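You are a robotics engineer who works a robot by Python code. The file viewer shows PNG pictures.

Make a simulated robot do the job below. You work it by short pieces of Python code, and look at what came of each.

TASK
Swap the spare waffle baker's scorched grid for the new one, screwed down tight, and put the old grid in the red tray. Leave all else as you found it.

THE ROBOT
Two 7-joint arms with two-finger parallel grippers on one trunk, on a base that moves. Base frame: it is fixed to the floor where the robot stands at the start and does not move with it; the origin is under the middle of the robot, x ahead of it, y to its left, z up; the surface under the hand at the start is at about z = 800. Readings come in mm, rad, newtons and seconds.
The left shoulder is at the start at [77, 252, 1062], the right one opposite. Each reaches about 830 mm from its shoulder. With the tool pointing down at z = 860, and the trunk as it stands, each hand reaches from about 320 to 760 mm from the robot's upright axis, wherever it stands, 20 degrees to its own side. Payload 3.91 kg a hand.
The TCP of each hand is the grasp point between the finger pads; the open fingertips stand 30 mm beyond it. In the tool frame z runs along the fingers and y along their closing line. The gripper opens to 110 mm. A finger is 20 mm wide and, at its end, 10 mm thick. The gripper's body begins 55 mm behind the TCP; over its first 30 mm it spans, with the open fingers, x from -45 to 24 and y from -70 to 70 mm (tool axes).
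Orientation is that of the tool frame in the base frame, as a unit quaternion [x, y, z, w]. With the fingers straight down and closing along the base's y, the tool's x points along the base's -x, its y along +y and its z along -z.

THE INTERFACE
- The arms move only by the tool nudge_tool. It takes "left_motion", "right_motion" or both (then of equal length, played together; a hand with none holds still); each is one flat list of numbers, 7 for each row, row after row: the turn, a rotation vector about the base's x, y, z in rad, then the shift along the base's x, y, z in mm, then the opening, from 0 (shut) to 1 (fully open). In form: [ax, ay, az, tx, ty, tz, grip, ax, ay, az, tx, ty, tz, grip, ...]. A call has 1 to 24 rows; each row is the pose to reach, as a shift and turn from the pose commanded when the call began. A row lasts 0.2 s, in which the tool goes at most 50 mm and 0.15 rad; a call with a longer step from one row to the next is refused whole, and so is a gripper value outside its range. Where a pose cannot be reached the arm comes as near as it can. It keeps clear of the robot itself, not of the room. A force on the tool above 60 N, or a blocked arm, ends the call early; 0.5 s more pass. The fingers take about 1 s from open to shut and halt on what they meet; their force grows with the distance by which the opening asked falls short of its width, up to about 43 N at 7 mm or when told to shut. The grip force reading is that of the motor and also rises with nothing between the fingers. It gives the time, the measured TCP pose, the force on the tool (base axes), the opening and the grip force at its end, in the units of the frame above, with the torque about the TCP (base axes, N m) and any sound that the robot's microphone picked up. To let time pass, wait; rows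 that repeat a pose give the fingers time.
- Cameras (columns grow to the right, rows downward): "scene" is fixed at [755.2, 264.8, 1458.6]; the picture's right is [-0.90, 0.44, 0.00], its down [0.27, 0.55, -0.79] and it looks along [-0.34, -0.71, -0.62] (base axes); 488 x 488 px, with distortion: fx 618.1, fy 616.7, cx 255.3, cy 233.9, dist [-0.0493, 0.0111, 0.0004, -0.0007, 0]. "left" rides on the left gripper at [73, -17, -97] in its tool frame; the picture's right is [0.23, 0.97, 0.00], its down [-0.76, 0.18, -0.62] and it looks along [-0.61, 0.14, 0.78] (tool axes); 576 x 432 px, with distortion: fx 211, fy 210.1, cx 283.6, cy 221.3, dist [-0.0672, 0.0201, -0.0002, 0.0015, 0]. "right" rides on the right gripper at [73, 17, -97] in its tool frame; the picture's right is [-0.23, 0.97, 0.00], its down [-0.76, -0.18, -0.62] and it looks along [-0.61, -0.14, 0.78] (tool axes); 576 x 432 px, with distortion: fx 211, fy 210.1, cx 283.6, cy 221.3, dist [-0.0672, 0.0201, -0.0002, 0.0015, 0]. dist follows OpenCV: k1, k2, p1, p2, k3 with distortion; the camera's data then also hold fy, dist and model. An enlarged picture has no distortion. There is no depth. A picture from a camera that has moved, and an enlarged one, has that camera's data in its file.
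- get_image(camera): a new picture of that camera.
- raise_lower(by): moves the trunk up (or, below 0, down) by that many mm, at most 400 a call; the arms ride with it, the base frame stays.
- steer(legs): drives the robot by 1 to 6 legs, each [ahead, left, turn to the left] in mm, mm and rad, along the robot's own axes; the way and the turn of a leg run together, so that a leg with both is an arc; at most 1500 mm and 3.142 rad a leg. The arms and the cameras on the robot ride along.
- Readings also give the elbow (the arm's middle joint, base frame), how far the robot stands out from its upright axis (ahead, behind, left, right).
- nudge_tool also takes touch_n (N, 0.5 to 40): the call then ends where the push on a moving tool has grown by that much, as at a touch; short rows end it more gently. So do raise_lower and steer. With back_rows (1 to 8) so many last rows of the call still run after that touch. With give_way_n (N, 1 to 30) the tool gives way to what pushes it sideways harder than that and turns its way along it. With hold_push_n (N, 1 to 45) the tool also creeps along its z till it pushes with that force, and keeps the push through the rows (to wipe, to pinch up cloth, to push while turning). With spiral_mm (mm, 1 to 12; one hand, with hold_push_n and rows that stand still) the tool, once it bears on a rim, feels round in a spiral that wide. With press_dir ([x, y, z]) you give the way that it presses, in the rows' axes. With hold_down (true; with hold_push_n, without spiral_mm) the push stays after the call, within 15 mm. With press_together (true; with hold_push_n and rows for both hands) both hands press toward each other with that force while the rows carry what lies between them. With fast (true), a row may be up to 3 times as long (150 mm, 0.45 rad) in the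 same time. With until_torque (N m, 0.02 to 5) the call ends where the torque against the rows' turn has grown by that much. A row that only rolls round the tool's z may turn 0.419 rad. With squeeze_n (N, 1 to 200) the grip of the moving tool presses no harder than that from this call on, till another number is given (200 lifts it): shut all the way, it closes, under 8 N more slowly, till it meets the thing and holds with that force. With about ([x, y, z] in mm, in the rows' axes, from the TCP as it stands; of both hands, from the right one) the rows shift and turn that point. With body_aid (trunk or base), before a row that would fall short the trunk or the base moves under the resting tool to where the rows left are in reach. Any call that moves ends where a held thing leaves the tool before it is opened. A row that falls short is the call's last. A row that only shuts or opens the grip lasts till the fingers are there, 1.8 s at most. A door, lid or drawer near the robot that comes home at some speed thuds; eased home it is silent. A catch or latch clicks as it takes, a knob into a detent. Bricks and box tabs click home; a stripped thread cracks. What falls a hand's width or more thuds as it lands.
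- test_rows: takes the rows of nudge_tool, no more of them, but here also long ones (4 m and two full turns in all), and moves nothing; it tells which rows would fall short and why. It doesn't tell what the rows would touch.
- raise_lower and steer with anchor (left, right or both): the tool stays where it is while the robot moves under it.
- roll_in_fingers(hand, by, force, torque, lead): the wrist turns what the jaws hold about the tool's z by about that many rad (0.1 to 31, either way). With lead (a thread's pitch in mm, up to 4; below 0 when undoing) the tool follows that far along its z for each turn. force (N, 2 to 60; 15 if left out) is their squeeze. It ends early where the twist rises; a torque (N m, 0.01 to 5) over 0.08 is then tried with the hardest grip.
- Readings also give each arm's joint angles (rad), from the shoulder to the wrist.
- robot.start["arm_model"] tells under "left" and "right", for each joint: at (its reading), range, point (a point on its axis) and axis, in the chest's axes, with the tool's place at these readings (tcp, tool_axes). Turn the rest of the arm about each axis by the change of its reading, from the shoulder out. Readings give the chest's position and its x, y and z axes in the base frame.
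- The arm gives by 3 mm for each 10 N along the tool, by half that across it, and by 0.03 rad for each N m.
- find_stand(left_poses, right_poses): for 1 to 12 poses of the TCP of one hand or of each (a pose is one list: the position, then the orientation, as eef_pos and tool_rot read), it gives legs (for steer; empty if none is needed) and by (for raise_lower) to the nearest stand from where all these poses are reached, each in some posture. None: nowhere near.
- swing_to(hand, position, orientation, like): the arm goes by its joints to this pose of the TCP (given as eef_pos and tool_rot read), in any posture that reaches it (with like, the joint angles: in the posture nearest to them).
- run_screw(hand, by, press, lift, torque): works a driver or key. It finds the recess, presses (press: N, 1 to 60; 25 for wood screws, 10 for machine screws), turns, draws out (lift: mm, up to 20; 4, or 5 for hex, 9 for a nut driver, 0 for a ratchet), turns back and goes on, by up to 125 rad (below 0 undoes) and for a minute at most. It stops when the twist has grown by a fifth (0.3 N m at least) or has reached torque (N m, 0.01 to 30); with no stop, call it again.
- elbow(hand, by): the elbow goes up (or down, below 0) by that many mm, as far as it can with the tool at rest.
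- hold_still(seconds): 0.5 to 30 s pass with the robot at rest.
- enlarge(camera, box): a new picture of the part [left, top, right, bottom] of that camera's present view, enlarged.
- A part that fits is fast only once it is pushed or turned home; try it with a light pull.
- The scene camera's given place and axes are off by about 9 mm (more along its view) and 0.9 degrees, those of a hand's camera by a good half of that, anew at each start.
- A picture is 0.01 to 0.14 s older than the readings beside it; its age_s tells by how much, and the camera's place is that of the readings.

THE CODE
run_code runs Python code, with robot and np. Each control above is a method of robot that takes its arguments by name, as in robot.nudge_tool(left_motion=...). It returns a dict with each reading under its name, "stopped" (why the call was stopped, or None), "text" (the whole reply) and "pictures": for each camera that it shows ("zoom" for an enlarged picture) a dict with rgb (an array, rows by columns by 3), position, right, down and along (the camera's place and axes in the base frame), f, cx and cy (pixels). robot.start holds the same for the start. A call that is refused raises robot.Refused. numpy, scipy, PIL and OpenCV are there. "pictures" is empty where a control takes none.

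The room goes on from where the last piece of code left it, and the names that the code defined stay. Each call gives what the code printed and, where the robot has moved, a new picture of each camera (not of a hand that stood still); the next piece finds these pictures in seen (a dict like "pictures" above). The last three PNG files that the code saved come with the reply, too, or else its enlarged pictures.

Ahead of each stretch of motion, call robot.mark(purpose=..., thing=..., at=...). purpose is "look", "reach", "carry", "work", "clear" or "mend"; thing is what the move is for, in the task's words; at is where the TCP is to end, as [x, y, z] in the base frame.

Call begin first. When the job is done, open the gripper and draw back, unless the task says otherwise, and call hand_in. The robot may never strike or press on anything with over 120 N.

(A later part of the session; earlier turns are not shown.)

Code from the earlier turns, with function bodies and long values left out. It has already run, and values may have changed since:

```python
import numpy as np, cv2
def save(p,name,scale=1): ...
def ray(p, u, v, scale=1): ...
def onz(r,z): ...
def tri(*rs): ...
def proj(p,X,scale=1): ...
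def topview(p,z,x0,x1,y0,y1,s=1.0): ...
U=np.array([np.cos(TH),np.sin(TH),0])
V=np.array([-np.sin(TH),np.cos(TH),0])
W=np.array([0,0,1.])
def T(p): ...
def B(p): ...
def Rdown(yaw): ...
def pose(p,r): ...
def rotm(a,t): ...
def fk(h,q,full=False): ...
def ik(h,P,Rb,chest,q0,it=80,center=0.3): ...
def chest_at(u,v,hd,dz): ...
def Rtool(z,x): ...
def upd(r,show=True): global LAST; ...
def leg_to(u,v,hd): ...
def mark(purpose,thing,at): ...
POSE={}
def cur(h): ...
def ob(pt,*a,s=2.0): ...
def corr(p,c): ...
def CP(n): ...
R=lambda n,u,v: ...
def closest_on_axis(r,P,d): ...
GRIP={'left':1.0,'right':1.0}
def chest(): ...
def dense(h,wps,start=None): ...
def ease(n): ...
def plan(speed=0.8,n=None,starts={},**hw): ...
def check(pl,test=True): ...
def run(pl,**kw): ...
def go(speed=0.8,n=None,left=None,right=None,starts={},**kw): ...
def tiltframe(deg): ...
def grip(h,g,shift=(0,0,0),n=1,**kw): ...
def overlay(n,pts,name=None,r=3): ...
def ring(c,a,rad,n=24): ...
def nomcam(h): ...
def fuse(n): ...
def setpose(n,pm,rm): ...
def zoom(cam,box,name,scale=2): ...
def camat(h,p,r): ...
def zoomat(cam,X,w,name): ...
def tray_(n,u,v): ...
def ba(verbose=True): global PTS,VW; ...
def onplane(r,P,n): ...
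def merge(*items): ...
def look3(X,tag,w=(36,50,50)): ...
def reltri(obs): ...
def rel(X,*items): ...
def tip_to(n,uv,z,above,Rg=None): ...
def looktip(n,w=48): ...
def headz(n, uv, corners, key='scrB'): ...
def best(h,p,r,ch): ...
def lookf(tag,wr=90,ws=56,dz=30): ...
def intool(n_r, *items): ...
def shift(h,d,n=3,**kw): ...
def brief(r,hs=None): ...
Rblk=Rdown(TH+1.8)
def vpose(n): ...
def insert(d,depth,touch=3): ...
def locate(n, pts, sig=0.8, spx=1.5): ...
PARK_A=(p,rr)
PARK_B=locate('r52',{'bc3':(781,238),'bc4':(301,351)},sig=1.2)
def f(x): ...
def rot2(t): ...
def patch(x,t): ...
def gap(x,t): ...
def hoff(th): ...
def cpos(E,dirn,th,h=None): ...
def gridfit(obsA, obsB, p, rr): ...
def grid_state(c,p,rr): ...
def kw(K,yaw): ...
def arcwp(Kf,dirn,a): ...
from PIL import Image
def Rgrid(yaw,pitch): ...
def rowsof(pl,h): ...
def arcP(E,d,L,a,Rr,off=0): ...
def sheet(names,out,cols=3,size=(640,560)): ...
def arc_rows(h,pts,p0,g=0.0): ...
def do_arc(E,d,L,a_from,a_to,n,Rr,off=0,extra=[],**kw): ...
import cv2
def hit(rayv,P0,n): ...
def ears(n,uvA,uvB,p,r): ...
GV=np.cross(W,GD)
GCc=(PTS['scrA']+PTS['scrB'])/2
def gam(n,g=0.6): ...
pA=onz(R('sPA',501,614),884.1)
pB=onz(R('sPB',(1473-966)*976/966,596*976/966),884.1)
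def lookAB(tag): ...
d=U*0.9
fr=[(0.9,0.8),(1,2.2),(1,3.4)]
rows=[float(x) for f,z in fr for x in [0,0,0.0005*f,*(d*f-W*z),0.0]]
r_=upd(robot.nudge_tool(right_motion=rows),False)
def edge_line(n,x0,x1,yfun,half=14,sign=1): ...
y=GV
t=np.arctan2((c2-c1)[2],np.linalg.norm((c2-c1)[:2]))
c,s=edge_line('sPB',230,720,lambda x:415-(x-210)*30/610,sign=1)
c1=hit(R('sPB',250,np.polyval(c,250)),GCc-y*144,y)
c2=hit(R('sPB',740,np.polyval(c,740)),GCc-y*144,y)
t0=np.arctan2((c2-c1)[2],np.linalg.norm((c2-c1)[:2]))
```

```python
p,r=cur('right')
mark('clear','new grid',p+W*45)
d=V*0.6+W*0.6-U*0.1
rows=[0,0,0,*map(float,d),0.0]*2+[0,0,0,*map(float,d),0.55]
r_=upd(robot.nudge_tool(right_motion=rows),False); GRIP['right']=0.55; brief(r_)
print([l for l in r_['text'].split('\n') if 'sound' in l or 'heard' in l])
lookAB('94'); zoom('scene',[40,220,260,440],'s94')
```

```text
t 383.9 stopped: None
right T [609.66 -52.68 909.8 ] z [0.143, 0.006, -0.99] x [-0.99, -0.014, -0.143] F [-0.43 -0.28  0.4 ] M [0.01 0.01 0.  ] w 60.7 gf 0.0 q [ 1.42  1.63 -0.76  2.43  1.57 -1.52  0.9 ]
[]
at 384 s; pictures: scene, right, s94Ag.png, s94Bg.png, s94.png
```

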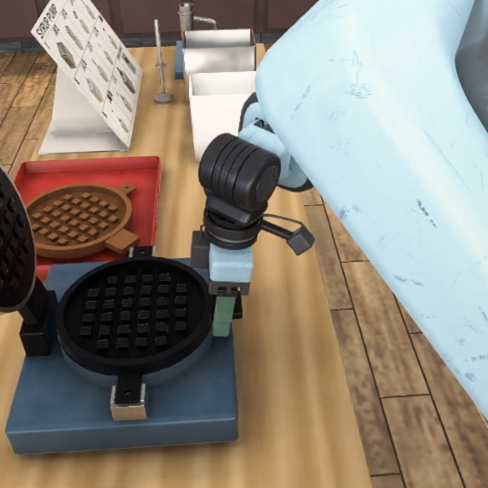

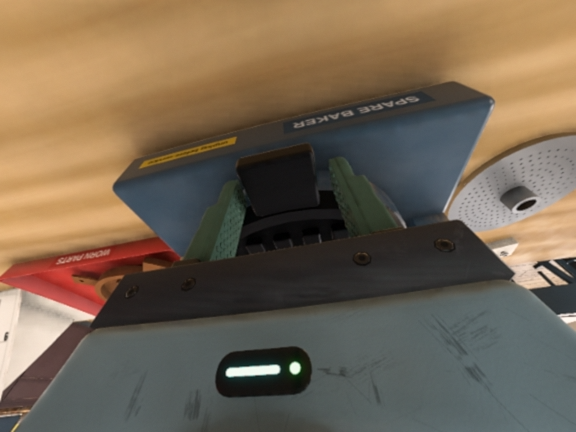

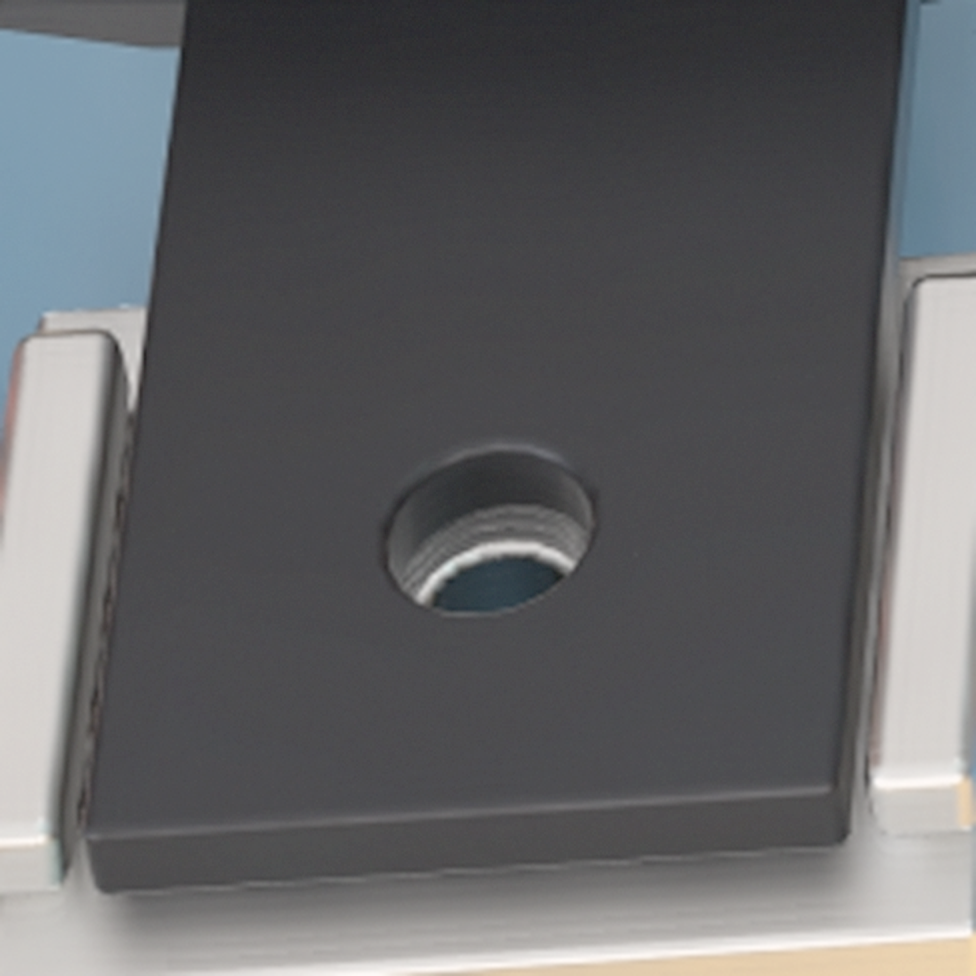

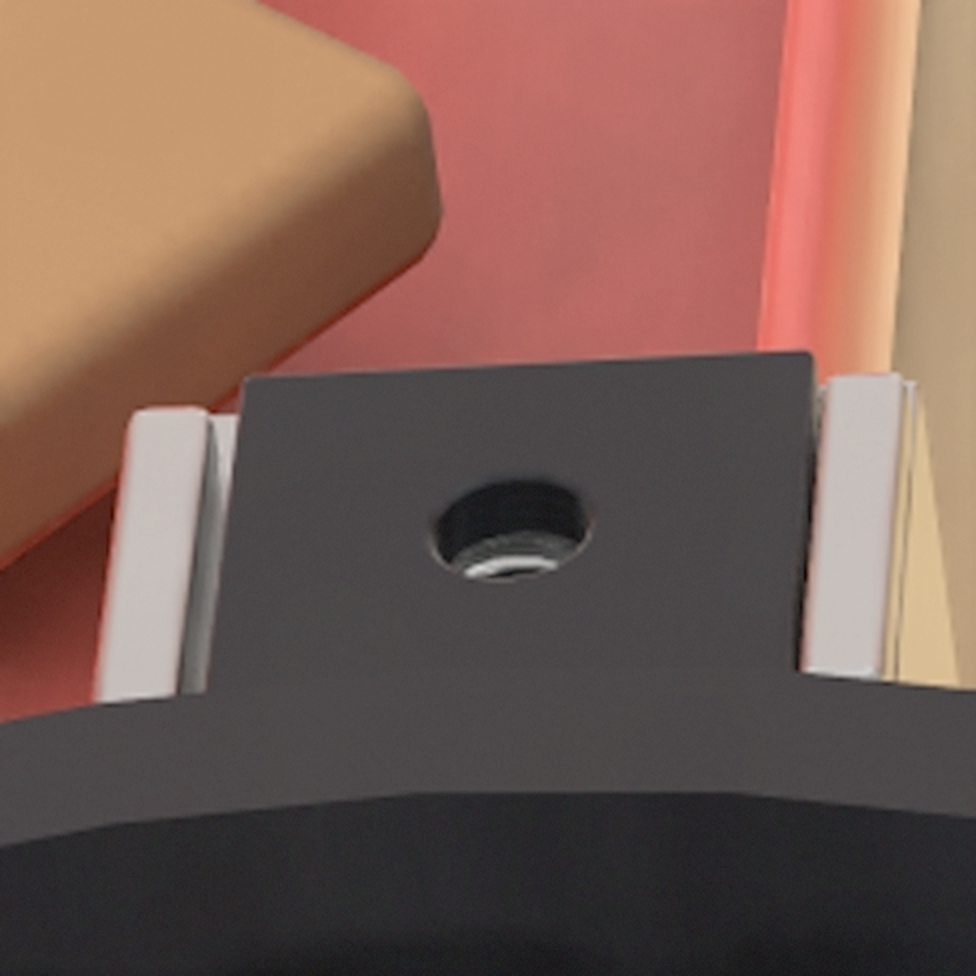

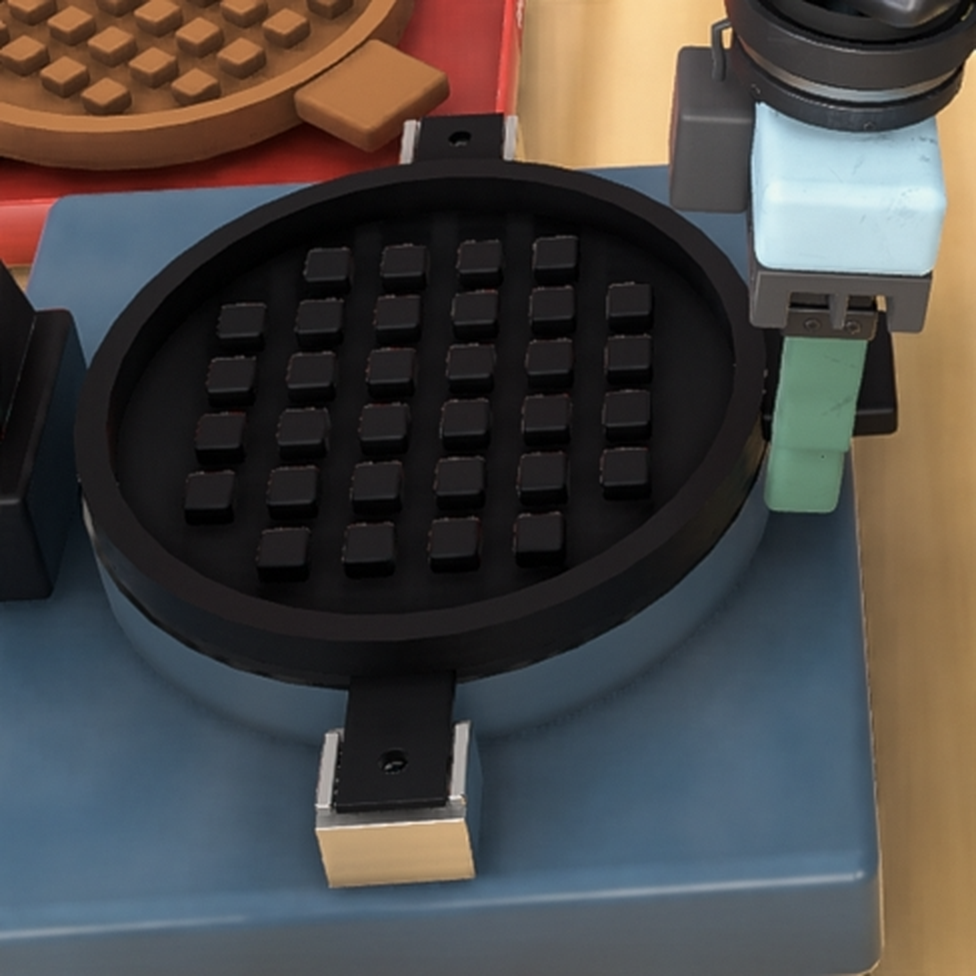

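```python
for z in (887.6,888.1,888.6): print(z,T(onz(R('s94A',492,528),z))-T(pA),T(onz(R('s94B',513,528),z))-T(pB))
lookf('94f',110,70,25)
sheet(['r84','r85','r94f'],'sh1',2,(1000,750))
print(T(POSE['r94f'][1]))
```

```text
887.6 [ 0.01 -1.27  3.5 ] [-0.33 -1.4   3.5 ]
888.1 [-0.09 -0.87  4.  ] [-0.43 -0.78  4.  ]
888.6 [-0.19 -0.48  4.5 ] [-0.53 -0.16  4.5 ]
[609.51 -52.46 909.38]
at 384 s; pictures: r94f.png, s94f.png, sh1.png
```

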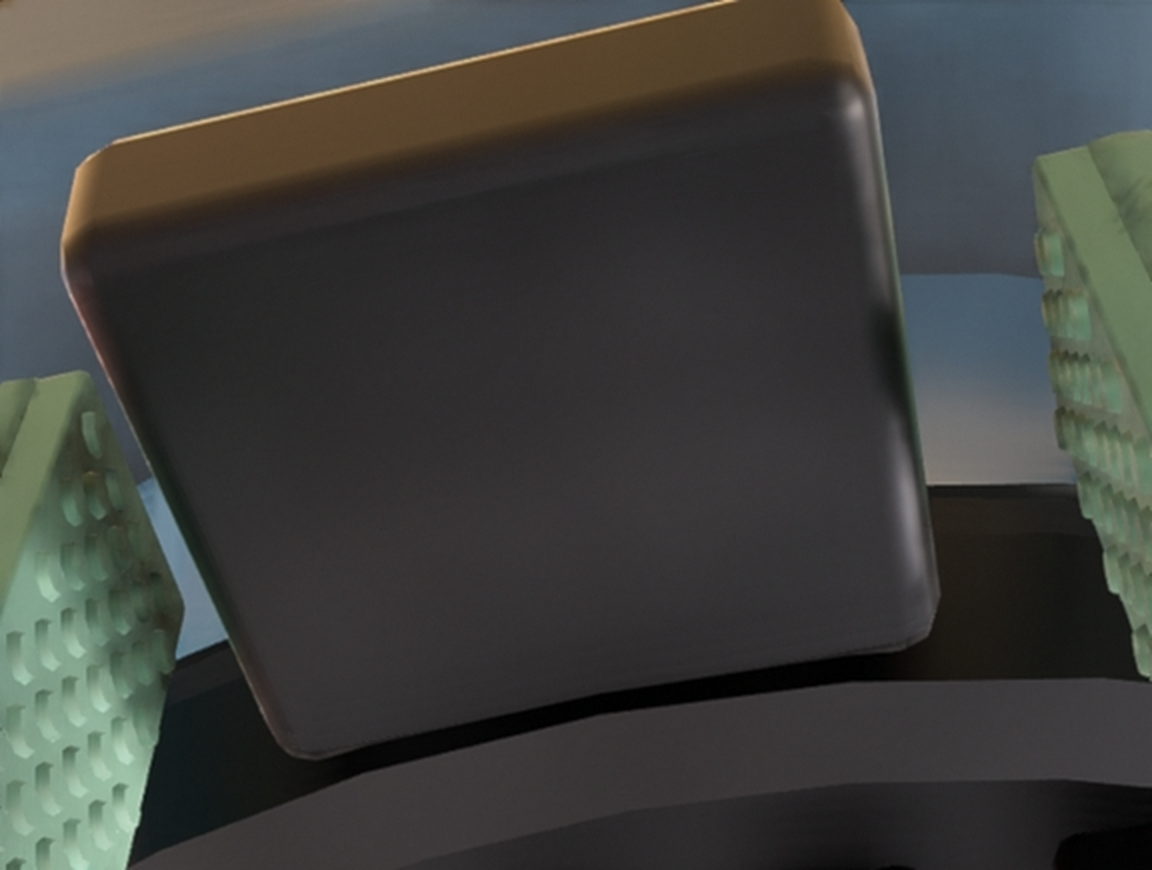

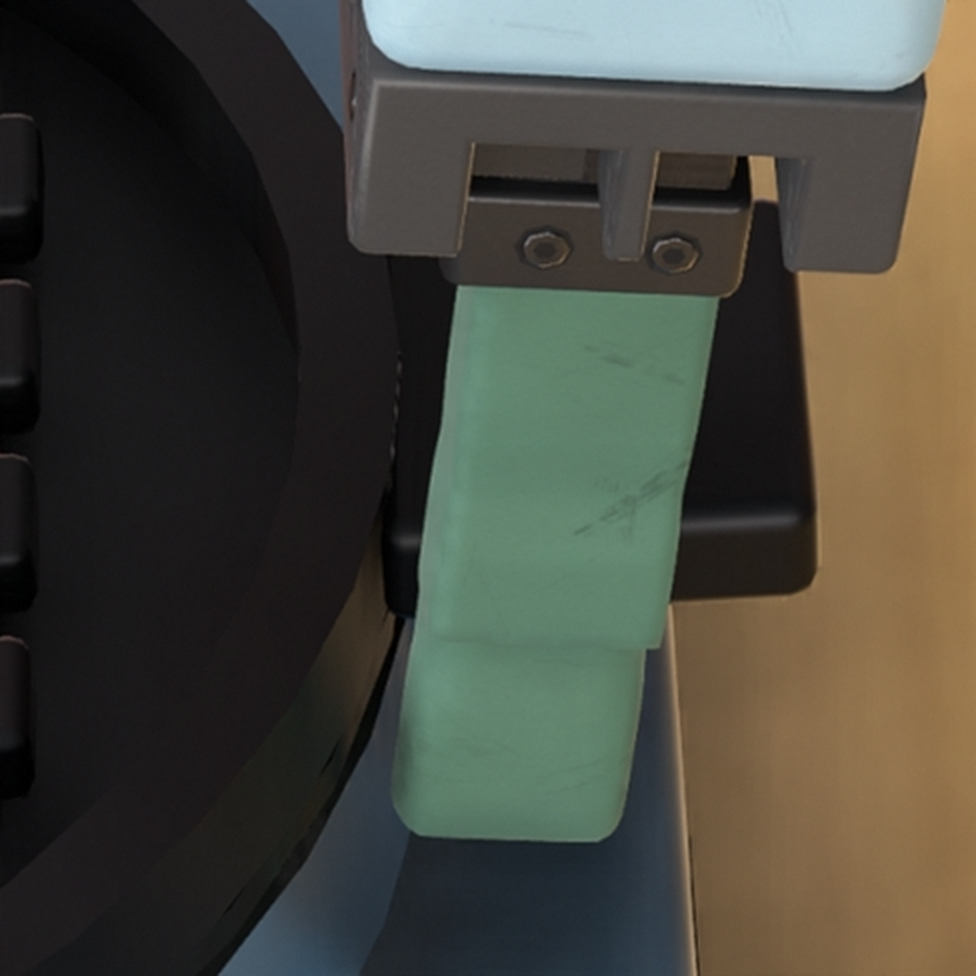

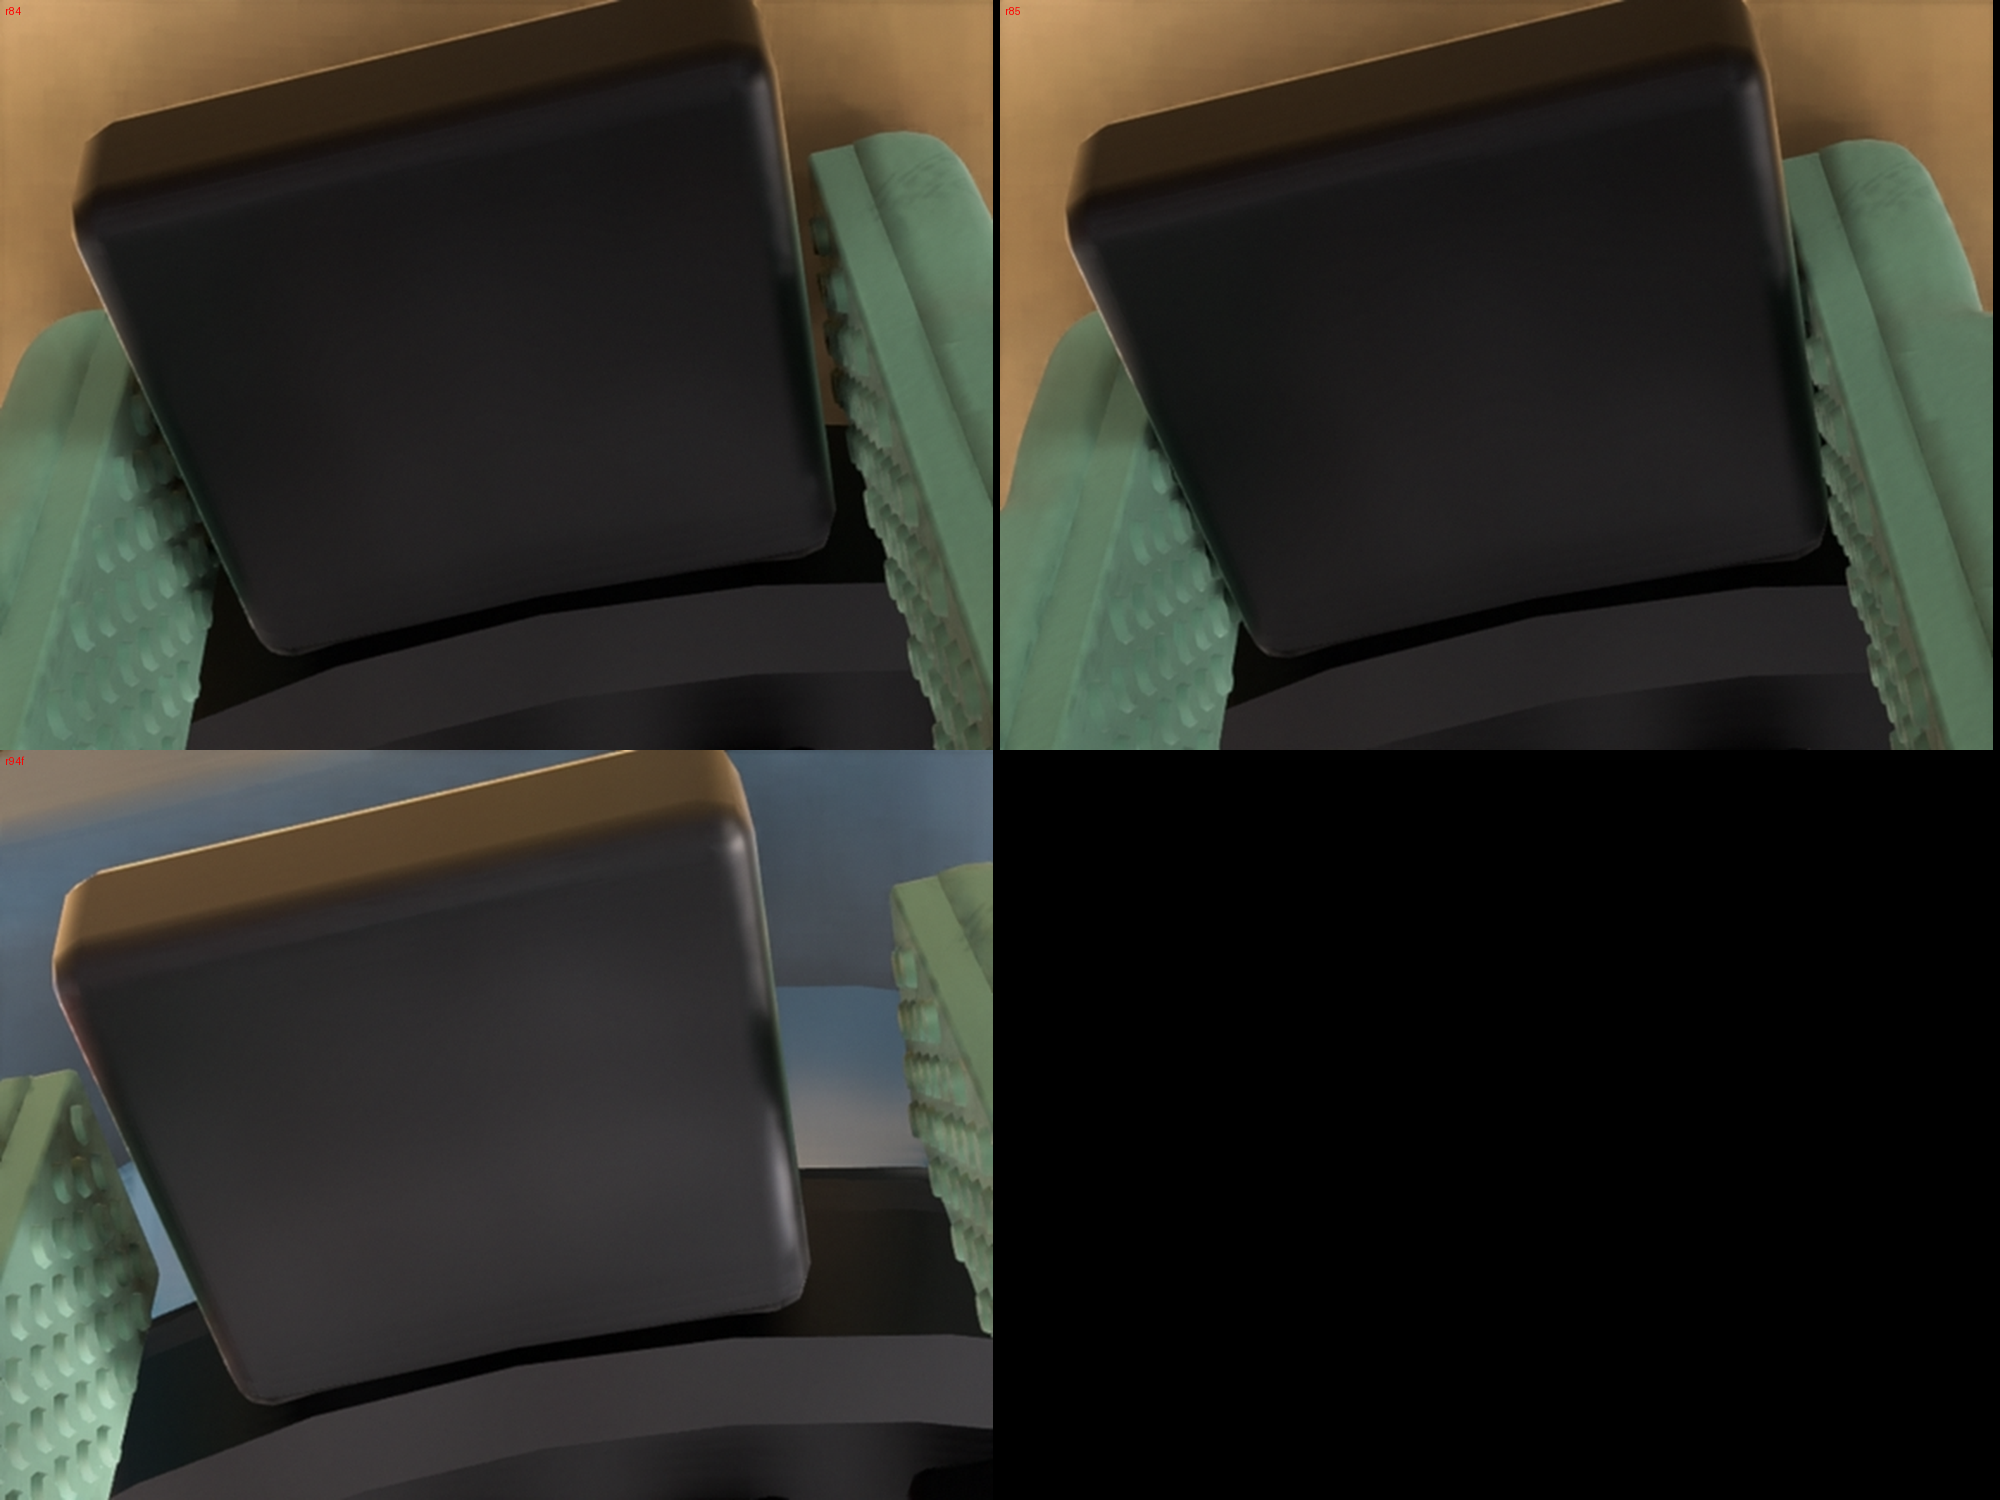

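```python
p,r=cur('right')
d=-U*2.5+W*3
mark('work','new grid',p+d)
rows=[0,0,-0.004,*map(float,d),0.47]+[0,0,-0.004,*map(float,d),0.0]
r_=upd(robot.nudge_tool(right_motion=rows),False); GRIP['right']=0.0; brief(r_)
lookAB('95')
def track(n0,n1,uv,h=130):
    a=np.asarray(Image.open(n0+'.png').convert('L'),np.float32); b=np.asarray(Image.open(n1+'.png').convert('L'),np.float32)
    x,y=uv; t=a[y-h:y+h,x-h:x+h]
    m=cv2.matchTemplate(b,t,cv2.TM_CCOEFF_NORMED); _,mx,_,loc=cv2.minMaxLoc(m)
    return loc[0]+h,loc[1]+h,mx
```

```text
t 385.0 stopped: None
right T [607.92 -53.47 912.4 ] z [0.142, 0.003, -0.99] x [-0.99, -0.004, -0.142] F [-0.11  0.28  0.4 ] M [-0.09 -0.    0.01] w 43.5 gf 43.3 q [ 1.43  1.63 -0.75  2.43  1.57 -1.53  0.91]
at 385 s; pictures: scene, right, s95B.png, s95Ag.png, s95Bg.png
```

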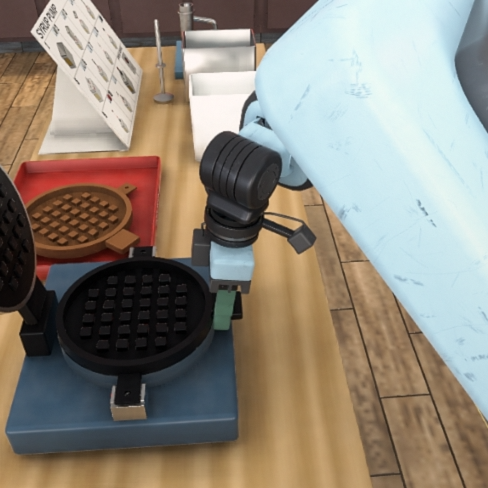

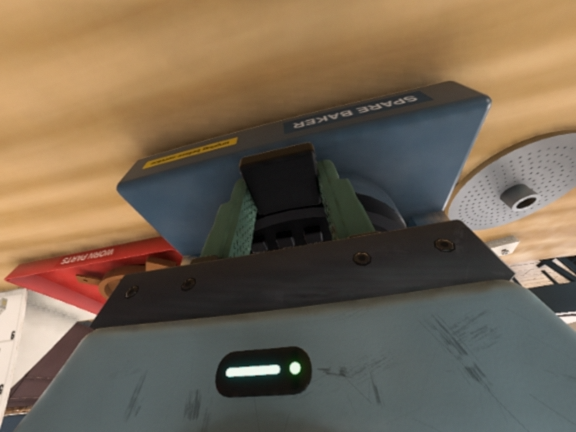

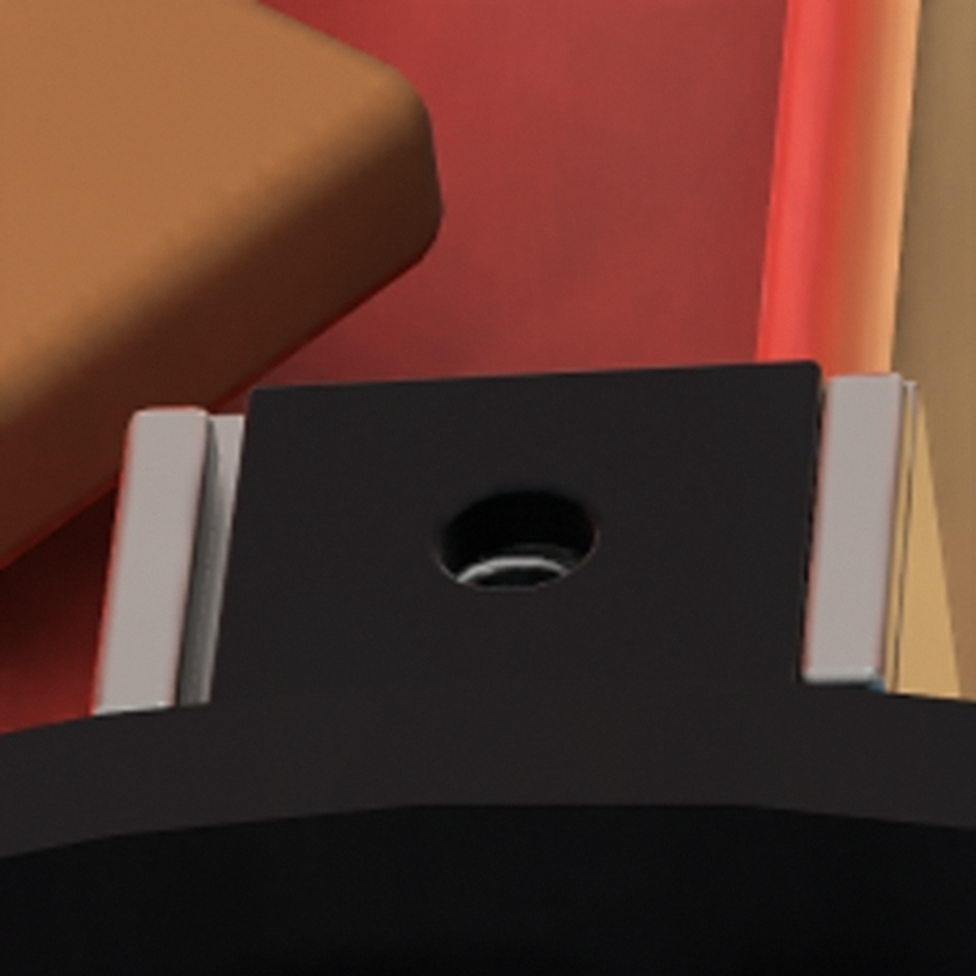

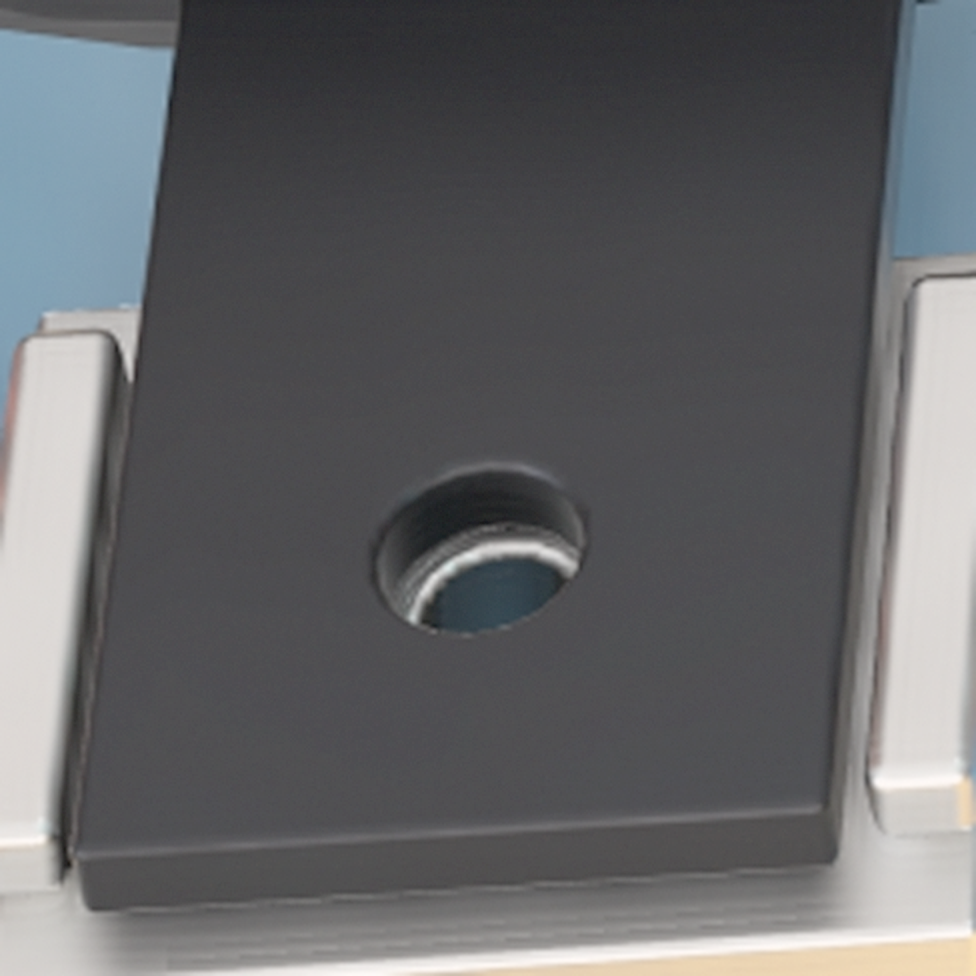

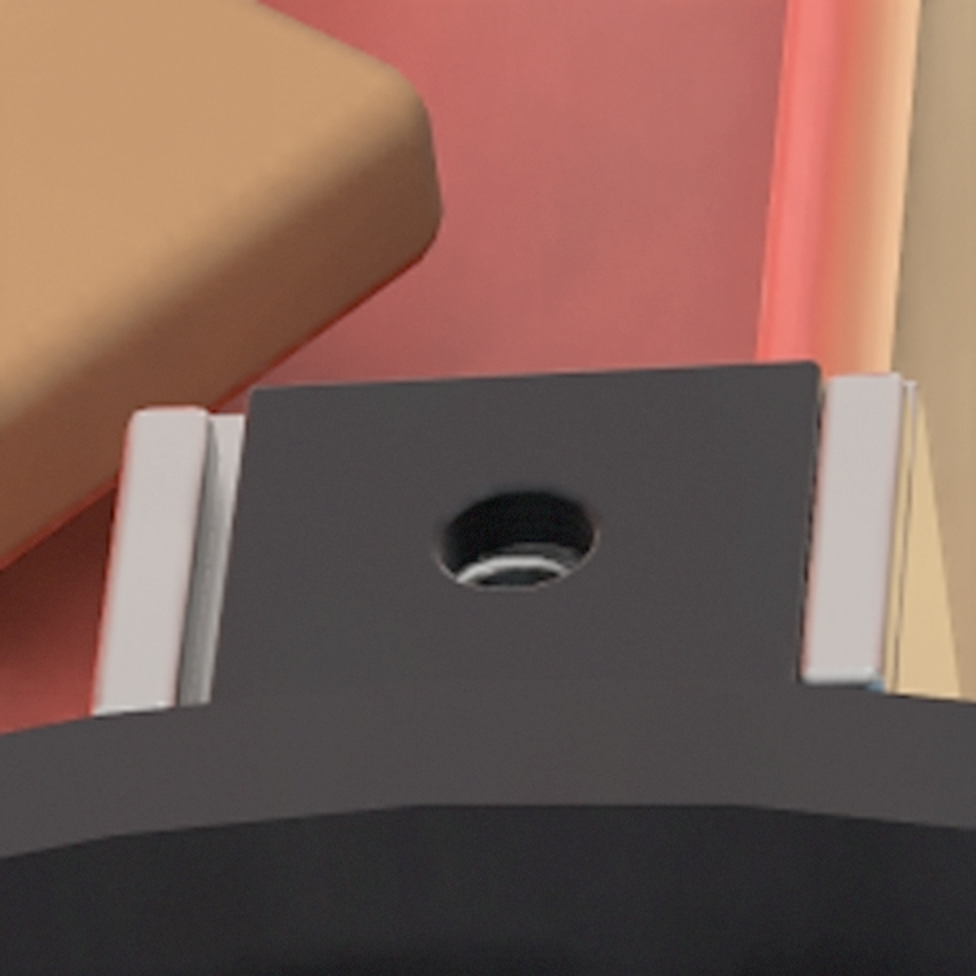

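```python
def offs(tag):
    a=track('s94Ag','s'+tag+'Ag',(850,800),70); b=track('s94Bg','s'+tag+'Bg',(270,385),45)
    uvA=(492+a[0]-850,528+a[1]-800); uvB=(513+b[0]-270,528+b[1]-385)
    print(a,b,uvA,uvB)
print(T(onz(R('s95A',481,548),888.1))-T(pA),T(onz(R('s95B',517,538),888.1))-T(pB))
d=U*0.25-V*0.3
r_=upd(robot.nudge_tool(right_motion=[0,0,0.003,*map(float,d),0.0]),False); brief(r_)
lookAB('96')
```

```text
[0.24 0.03 4.  ] [-0.68  0.01  4.  ]
t 385.3 stopped: None
right T [607.92 -53.47 912.5 ] z [0.142, 0.003, -0.99] x [-0.99, -0.006, -0.142] F [-0.89  0.62 -0.6 ] M [-0.02  0.03 -0.06] w 43.5 gf 43.0 q [ 1.43  1.63 -0.75  2.43  1.57 -1.53  0.91]
at 385 s; pictures: scene, s96B.png, s96Ag.png, s96Bg.png
```

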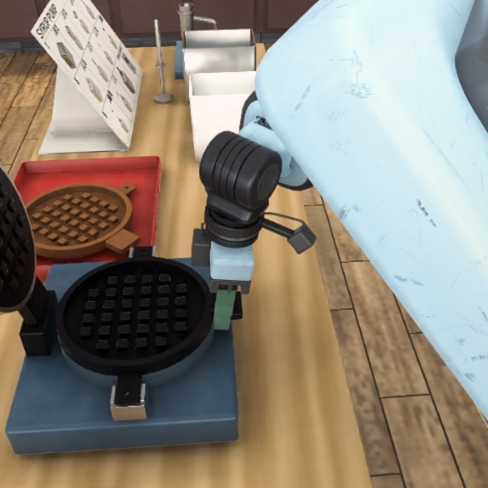

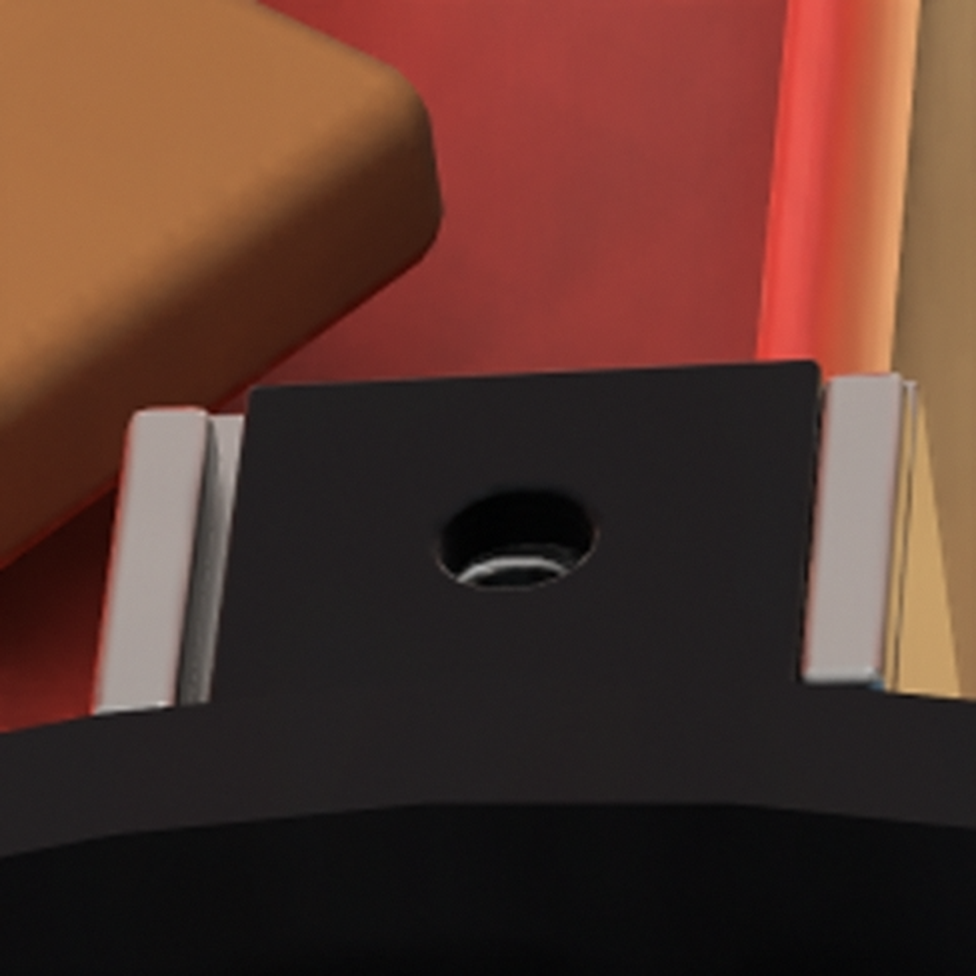

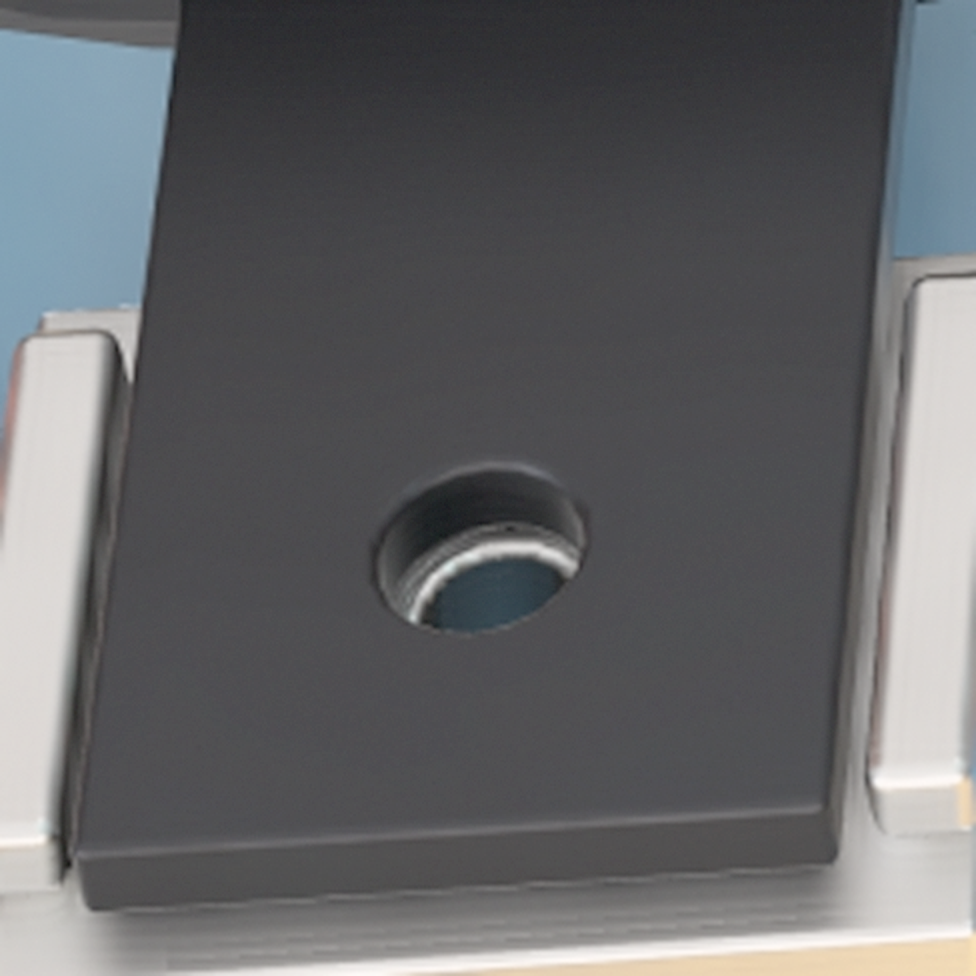

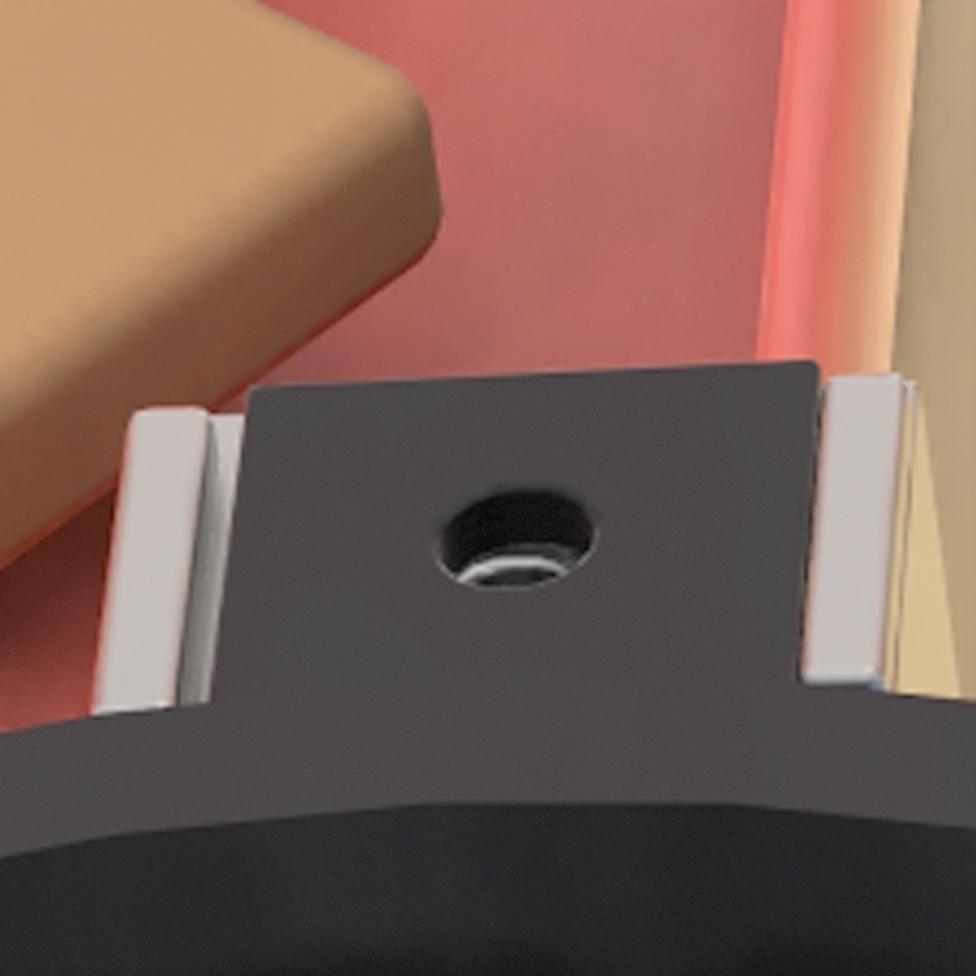

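```python
p,r=cur('right')
mark('clear','new grid',p+W*40)
r_=grip('right',0.52)
print(PARK_A,PARK_B)
PkB=PARK_B[0] if isinstance(PARK_B,tuple) else PARK_B
PkA=PARK_A[0] if isinstance(PARK_A,tuple) else PARK_A
tgt=PTS['bh1'].copy(); tgt[2]=846
mark('reach','screw',tgt)
pl=plan(0.85,right=[(p+W*28-U*3,r,0.52),(B([640,-15,962]),None,0.35),(B([745,110,966]),None,0.2),(B([845,205,935]),Rblk,0.2),(tgt+W*45-U*6-V*4,Rblk,0.2),(tgt+W*15,Rblk,0.2)])
rows=rowsof(pl,'right')
for rw in rows: print(T(p+rw[3:6]),rw[:3],round(rw[6],2))
check(pl)
r_=run(pl)
lookAB('97'); sheet(['s97Ag','s97Bg'],'sh1',2,(700,700))
lookf('97',90,56,36)
```

```text
t 386.5 stopped: None
right T [607.61 -53.49 912.7 ] z [0.142, 0.003, -0.99] x [-0.99, -0.006, -0.142] F [-0.69 -0.16 -0.3 ] M [ 0.03 -0.01  0.01] w 57.7 gf 0.1 q [ 1.43  1.64 -0.75  2.43  1.58 -1.52  0.91]
(array([937.26, -67.27, 845.14]), Rotation.from_matrix(array([[-0.14, -0.99,  0.  ],
                            [-0.99,  0.14,  0.  ],
                            [-0.  , -0.  , -1.  ]]))) (array([ 934.02, -100.83,  846.42]), Rotation.from_matrix(array([[-0.14, -0.99,  0.  ],
                            [-0.99,  0.14, -0.  ],
                            [ 0.  , -0.  , -1.  ]])))
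Traceback (most recent call last):
  File "code109", line 10, in <module>
    pl=plan(0.85,right=[(p+W*28-U*3,r,0.52),(B([640,-15,962]),None,0.35),(B([745,110,966]),None,0.2),(B([845,205,935]),Rblk,0.2),(tgt+W*45-U*6-V*4,Rblk,0.2),(tgt+W*15,Rblk,0.2)])
  File "code16", line 39, in plan
    if N>24: raise ValueError('too long')
             ^^^^^^^^^^^^^^^^^^^^^^^^^^^^
ValueError: too long
at 387 s; pictures: scene, right
```

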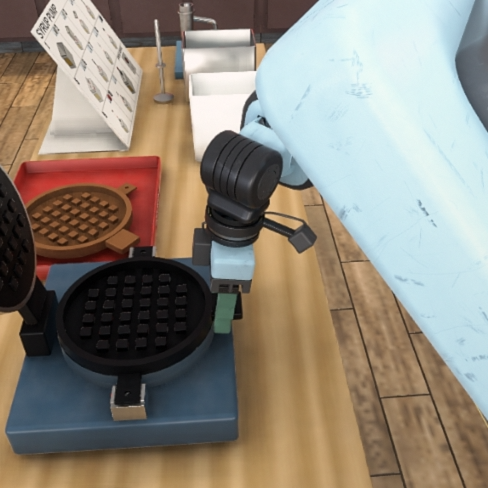

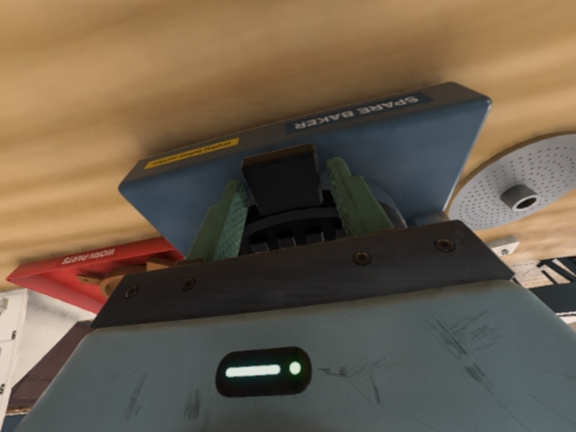

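```python
lookAB('97'); sheet(['s97Ag','s97Bg'],'sh1',2,(700,700))
def plan_auto(sp0,**kw):
    for sp in np.arange(sp0,0.991,0.02):
        try: return plan(float(sp),**kw)
        except ValueError: pass
    raise ValueError('too long')
p,r=cur('right')
pl=plan_auto(0.85,right=[(p+W*26-U*3,r,0.52),(B([640,-15,962]),None,0.35),(B([745,110,966]),None,0.2),(B([845,205,935]),None,0.2),(tgt+W*42-U*6-V*4,Rblk,0.2),(tgt+W*15,Rblk,0.2)])
rows=rowsof(pl,'right')
for rw in rows: print(T(p+rw[3:6]),rw[:3],round(rw[6],2))
check(pl)
sheet(['r48','r50','r51','r52','s52','s52_o'],'sh2',3,(640,520))
```

```text
Traceback (most recent call last):
  File "code110", line 9, in <module>
    pl=plan_auto(0.85,right=[(p+W*26-U*3,r,0.52),(B([640,-15,962]),None,0.35),(B([745,110,966]),None,0.2),(B([845,205,935]),None,0.2),(tgt+W*42-U*6-V*4,Rblk,0.2),(tgt+W*15,Rblk,0.2)])
  File "code110", line 7, in plan_auto
    raise ValueError('too long')
ValueError: too long
at 387 s; pictures: s97Ag.png, s97Bg.png, sh1.png
```

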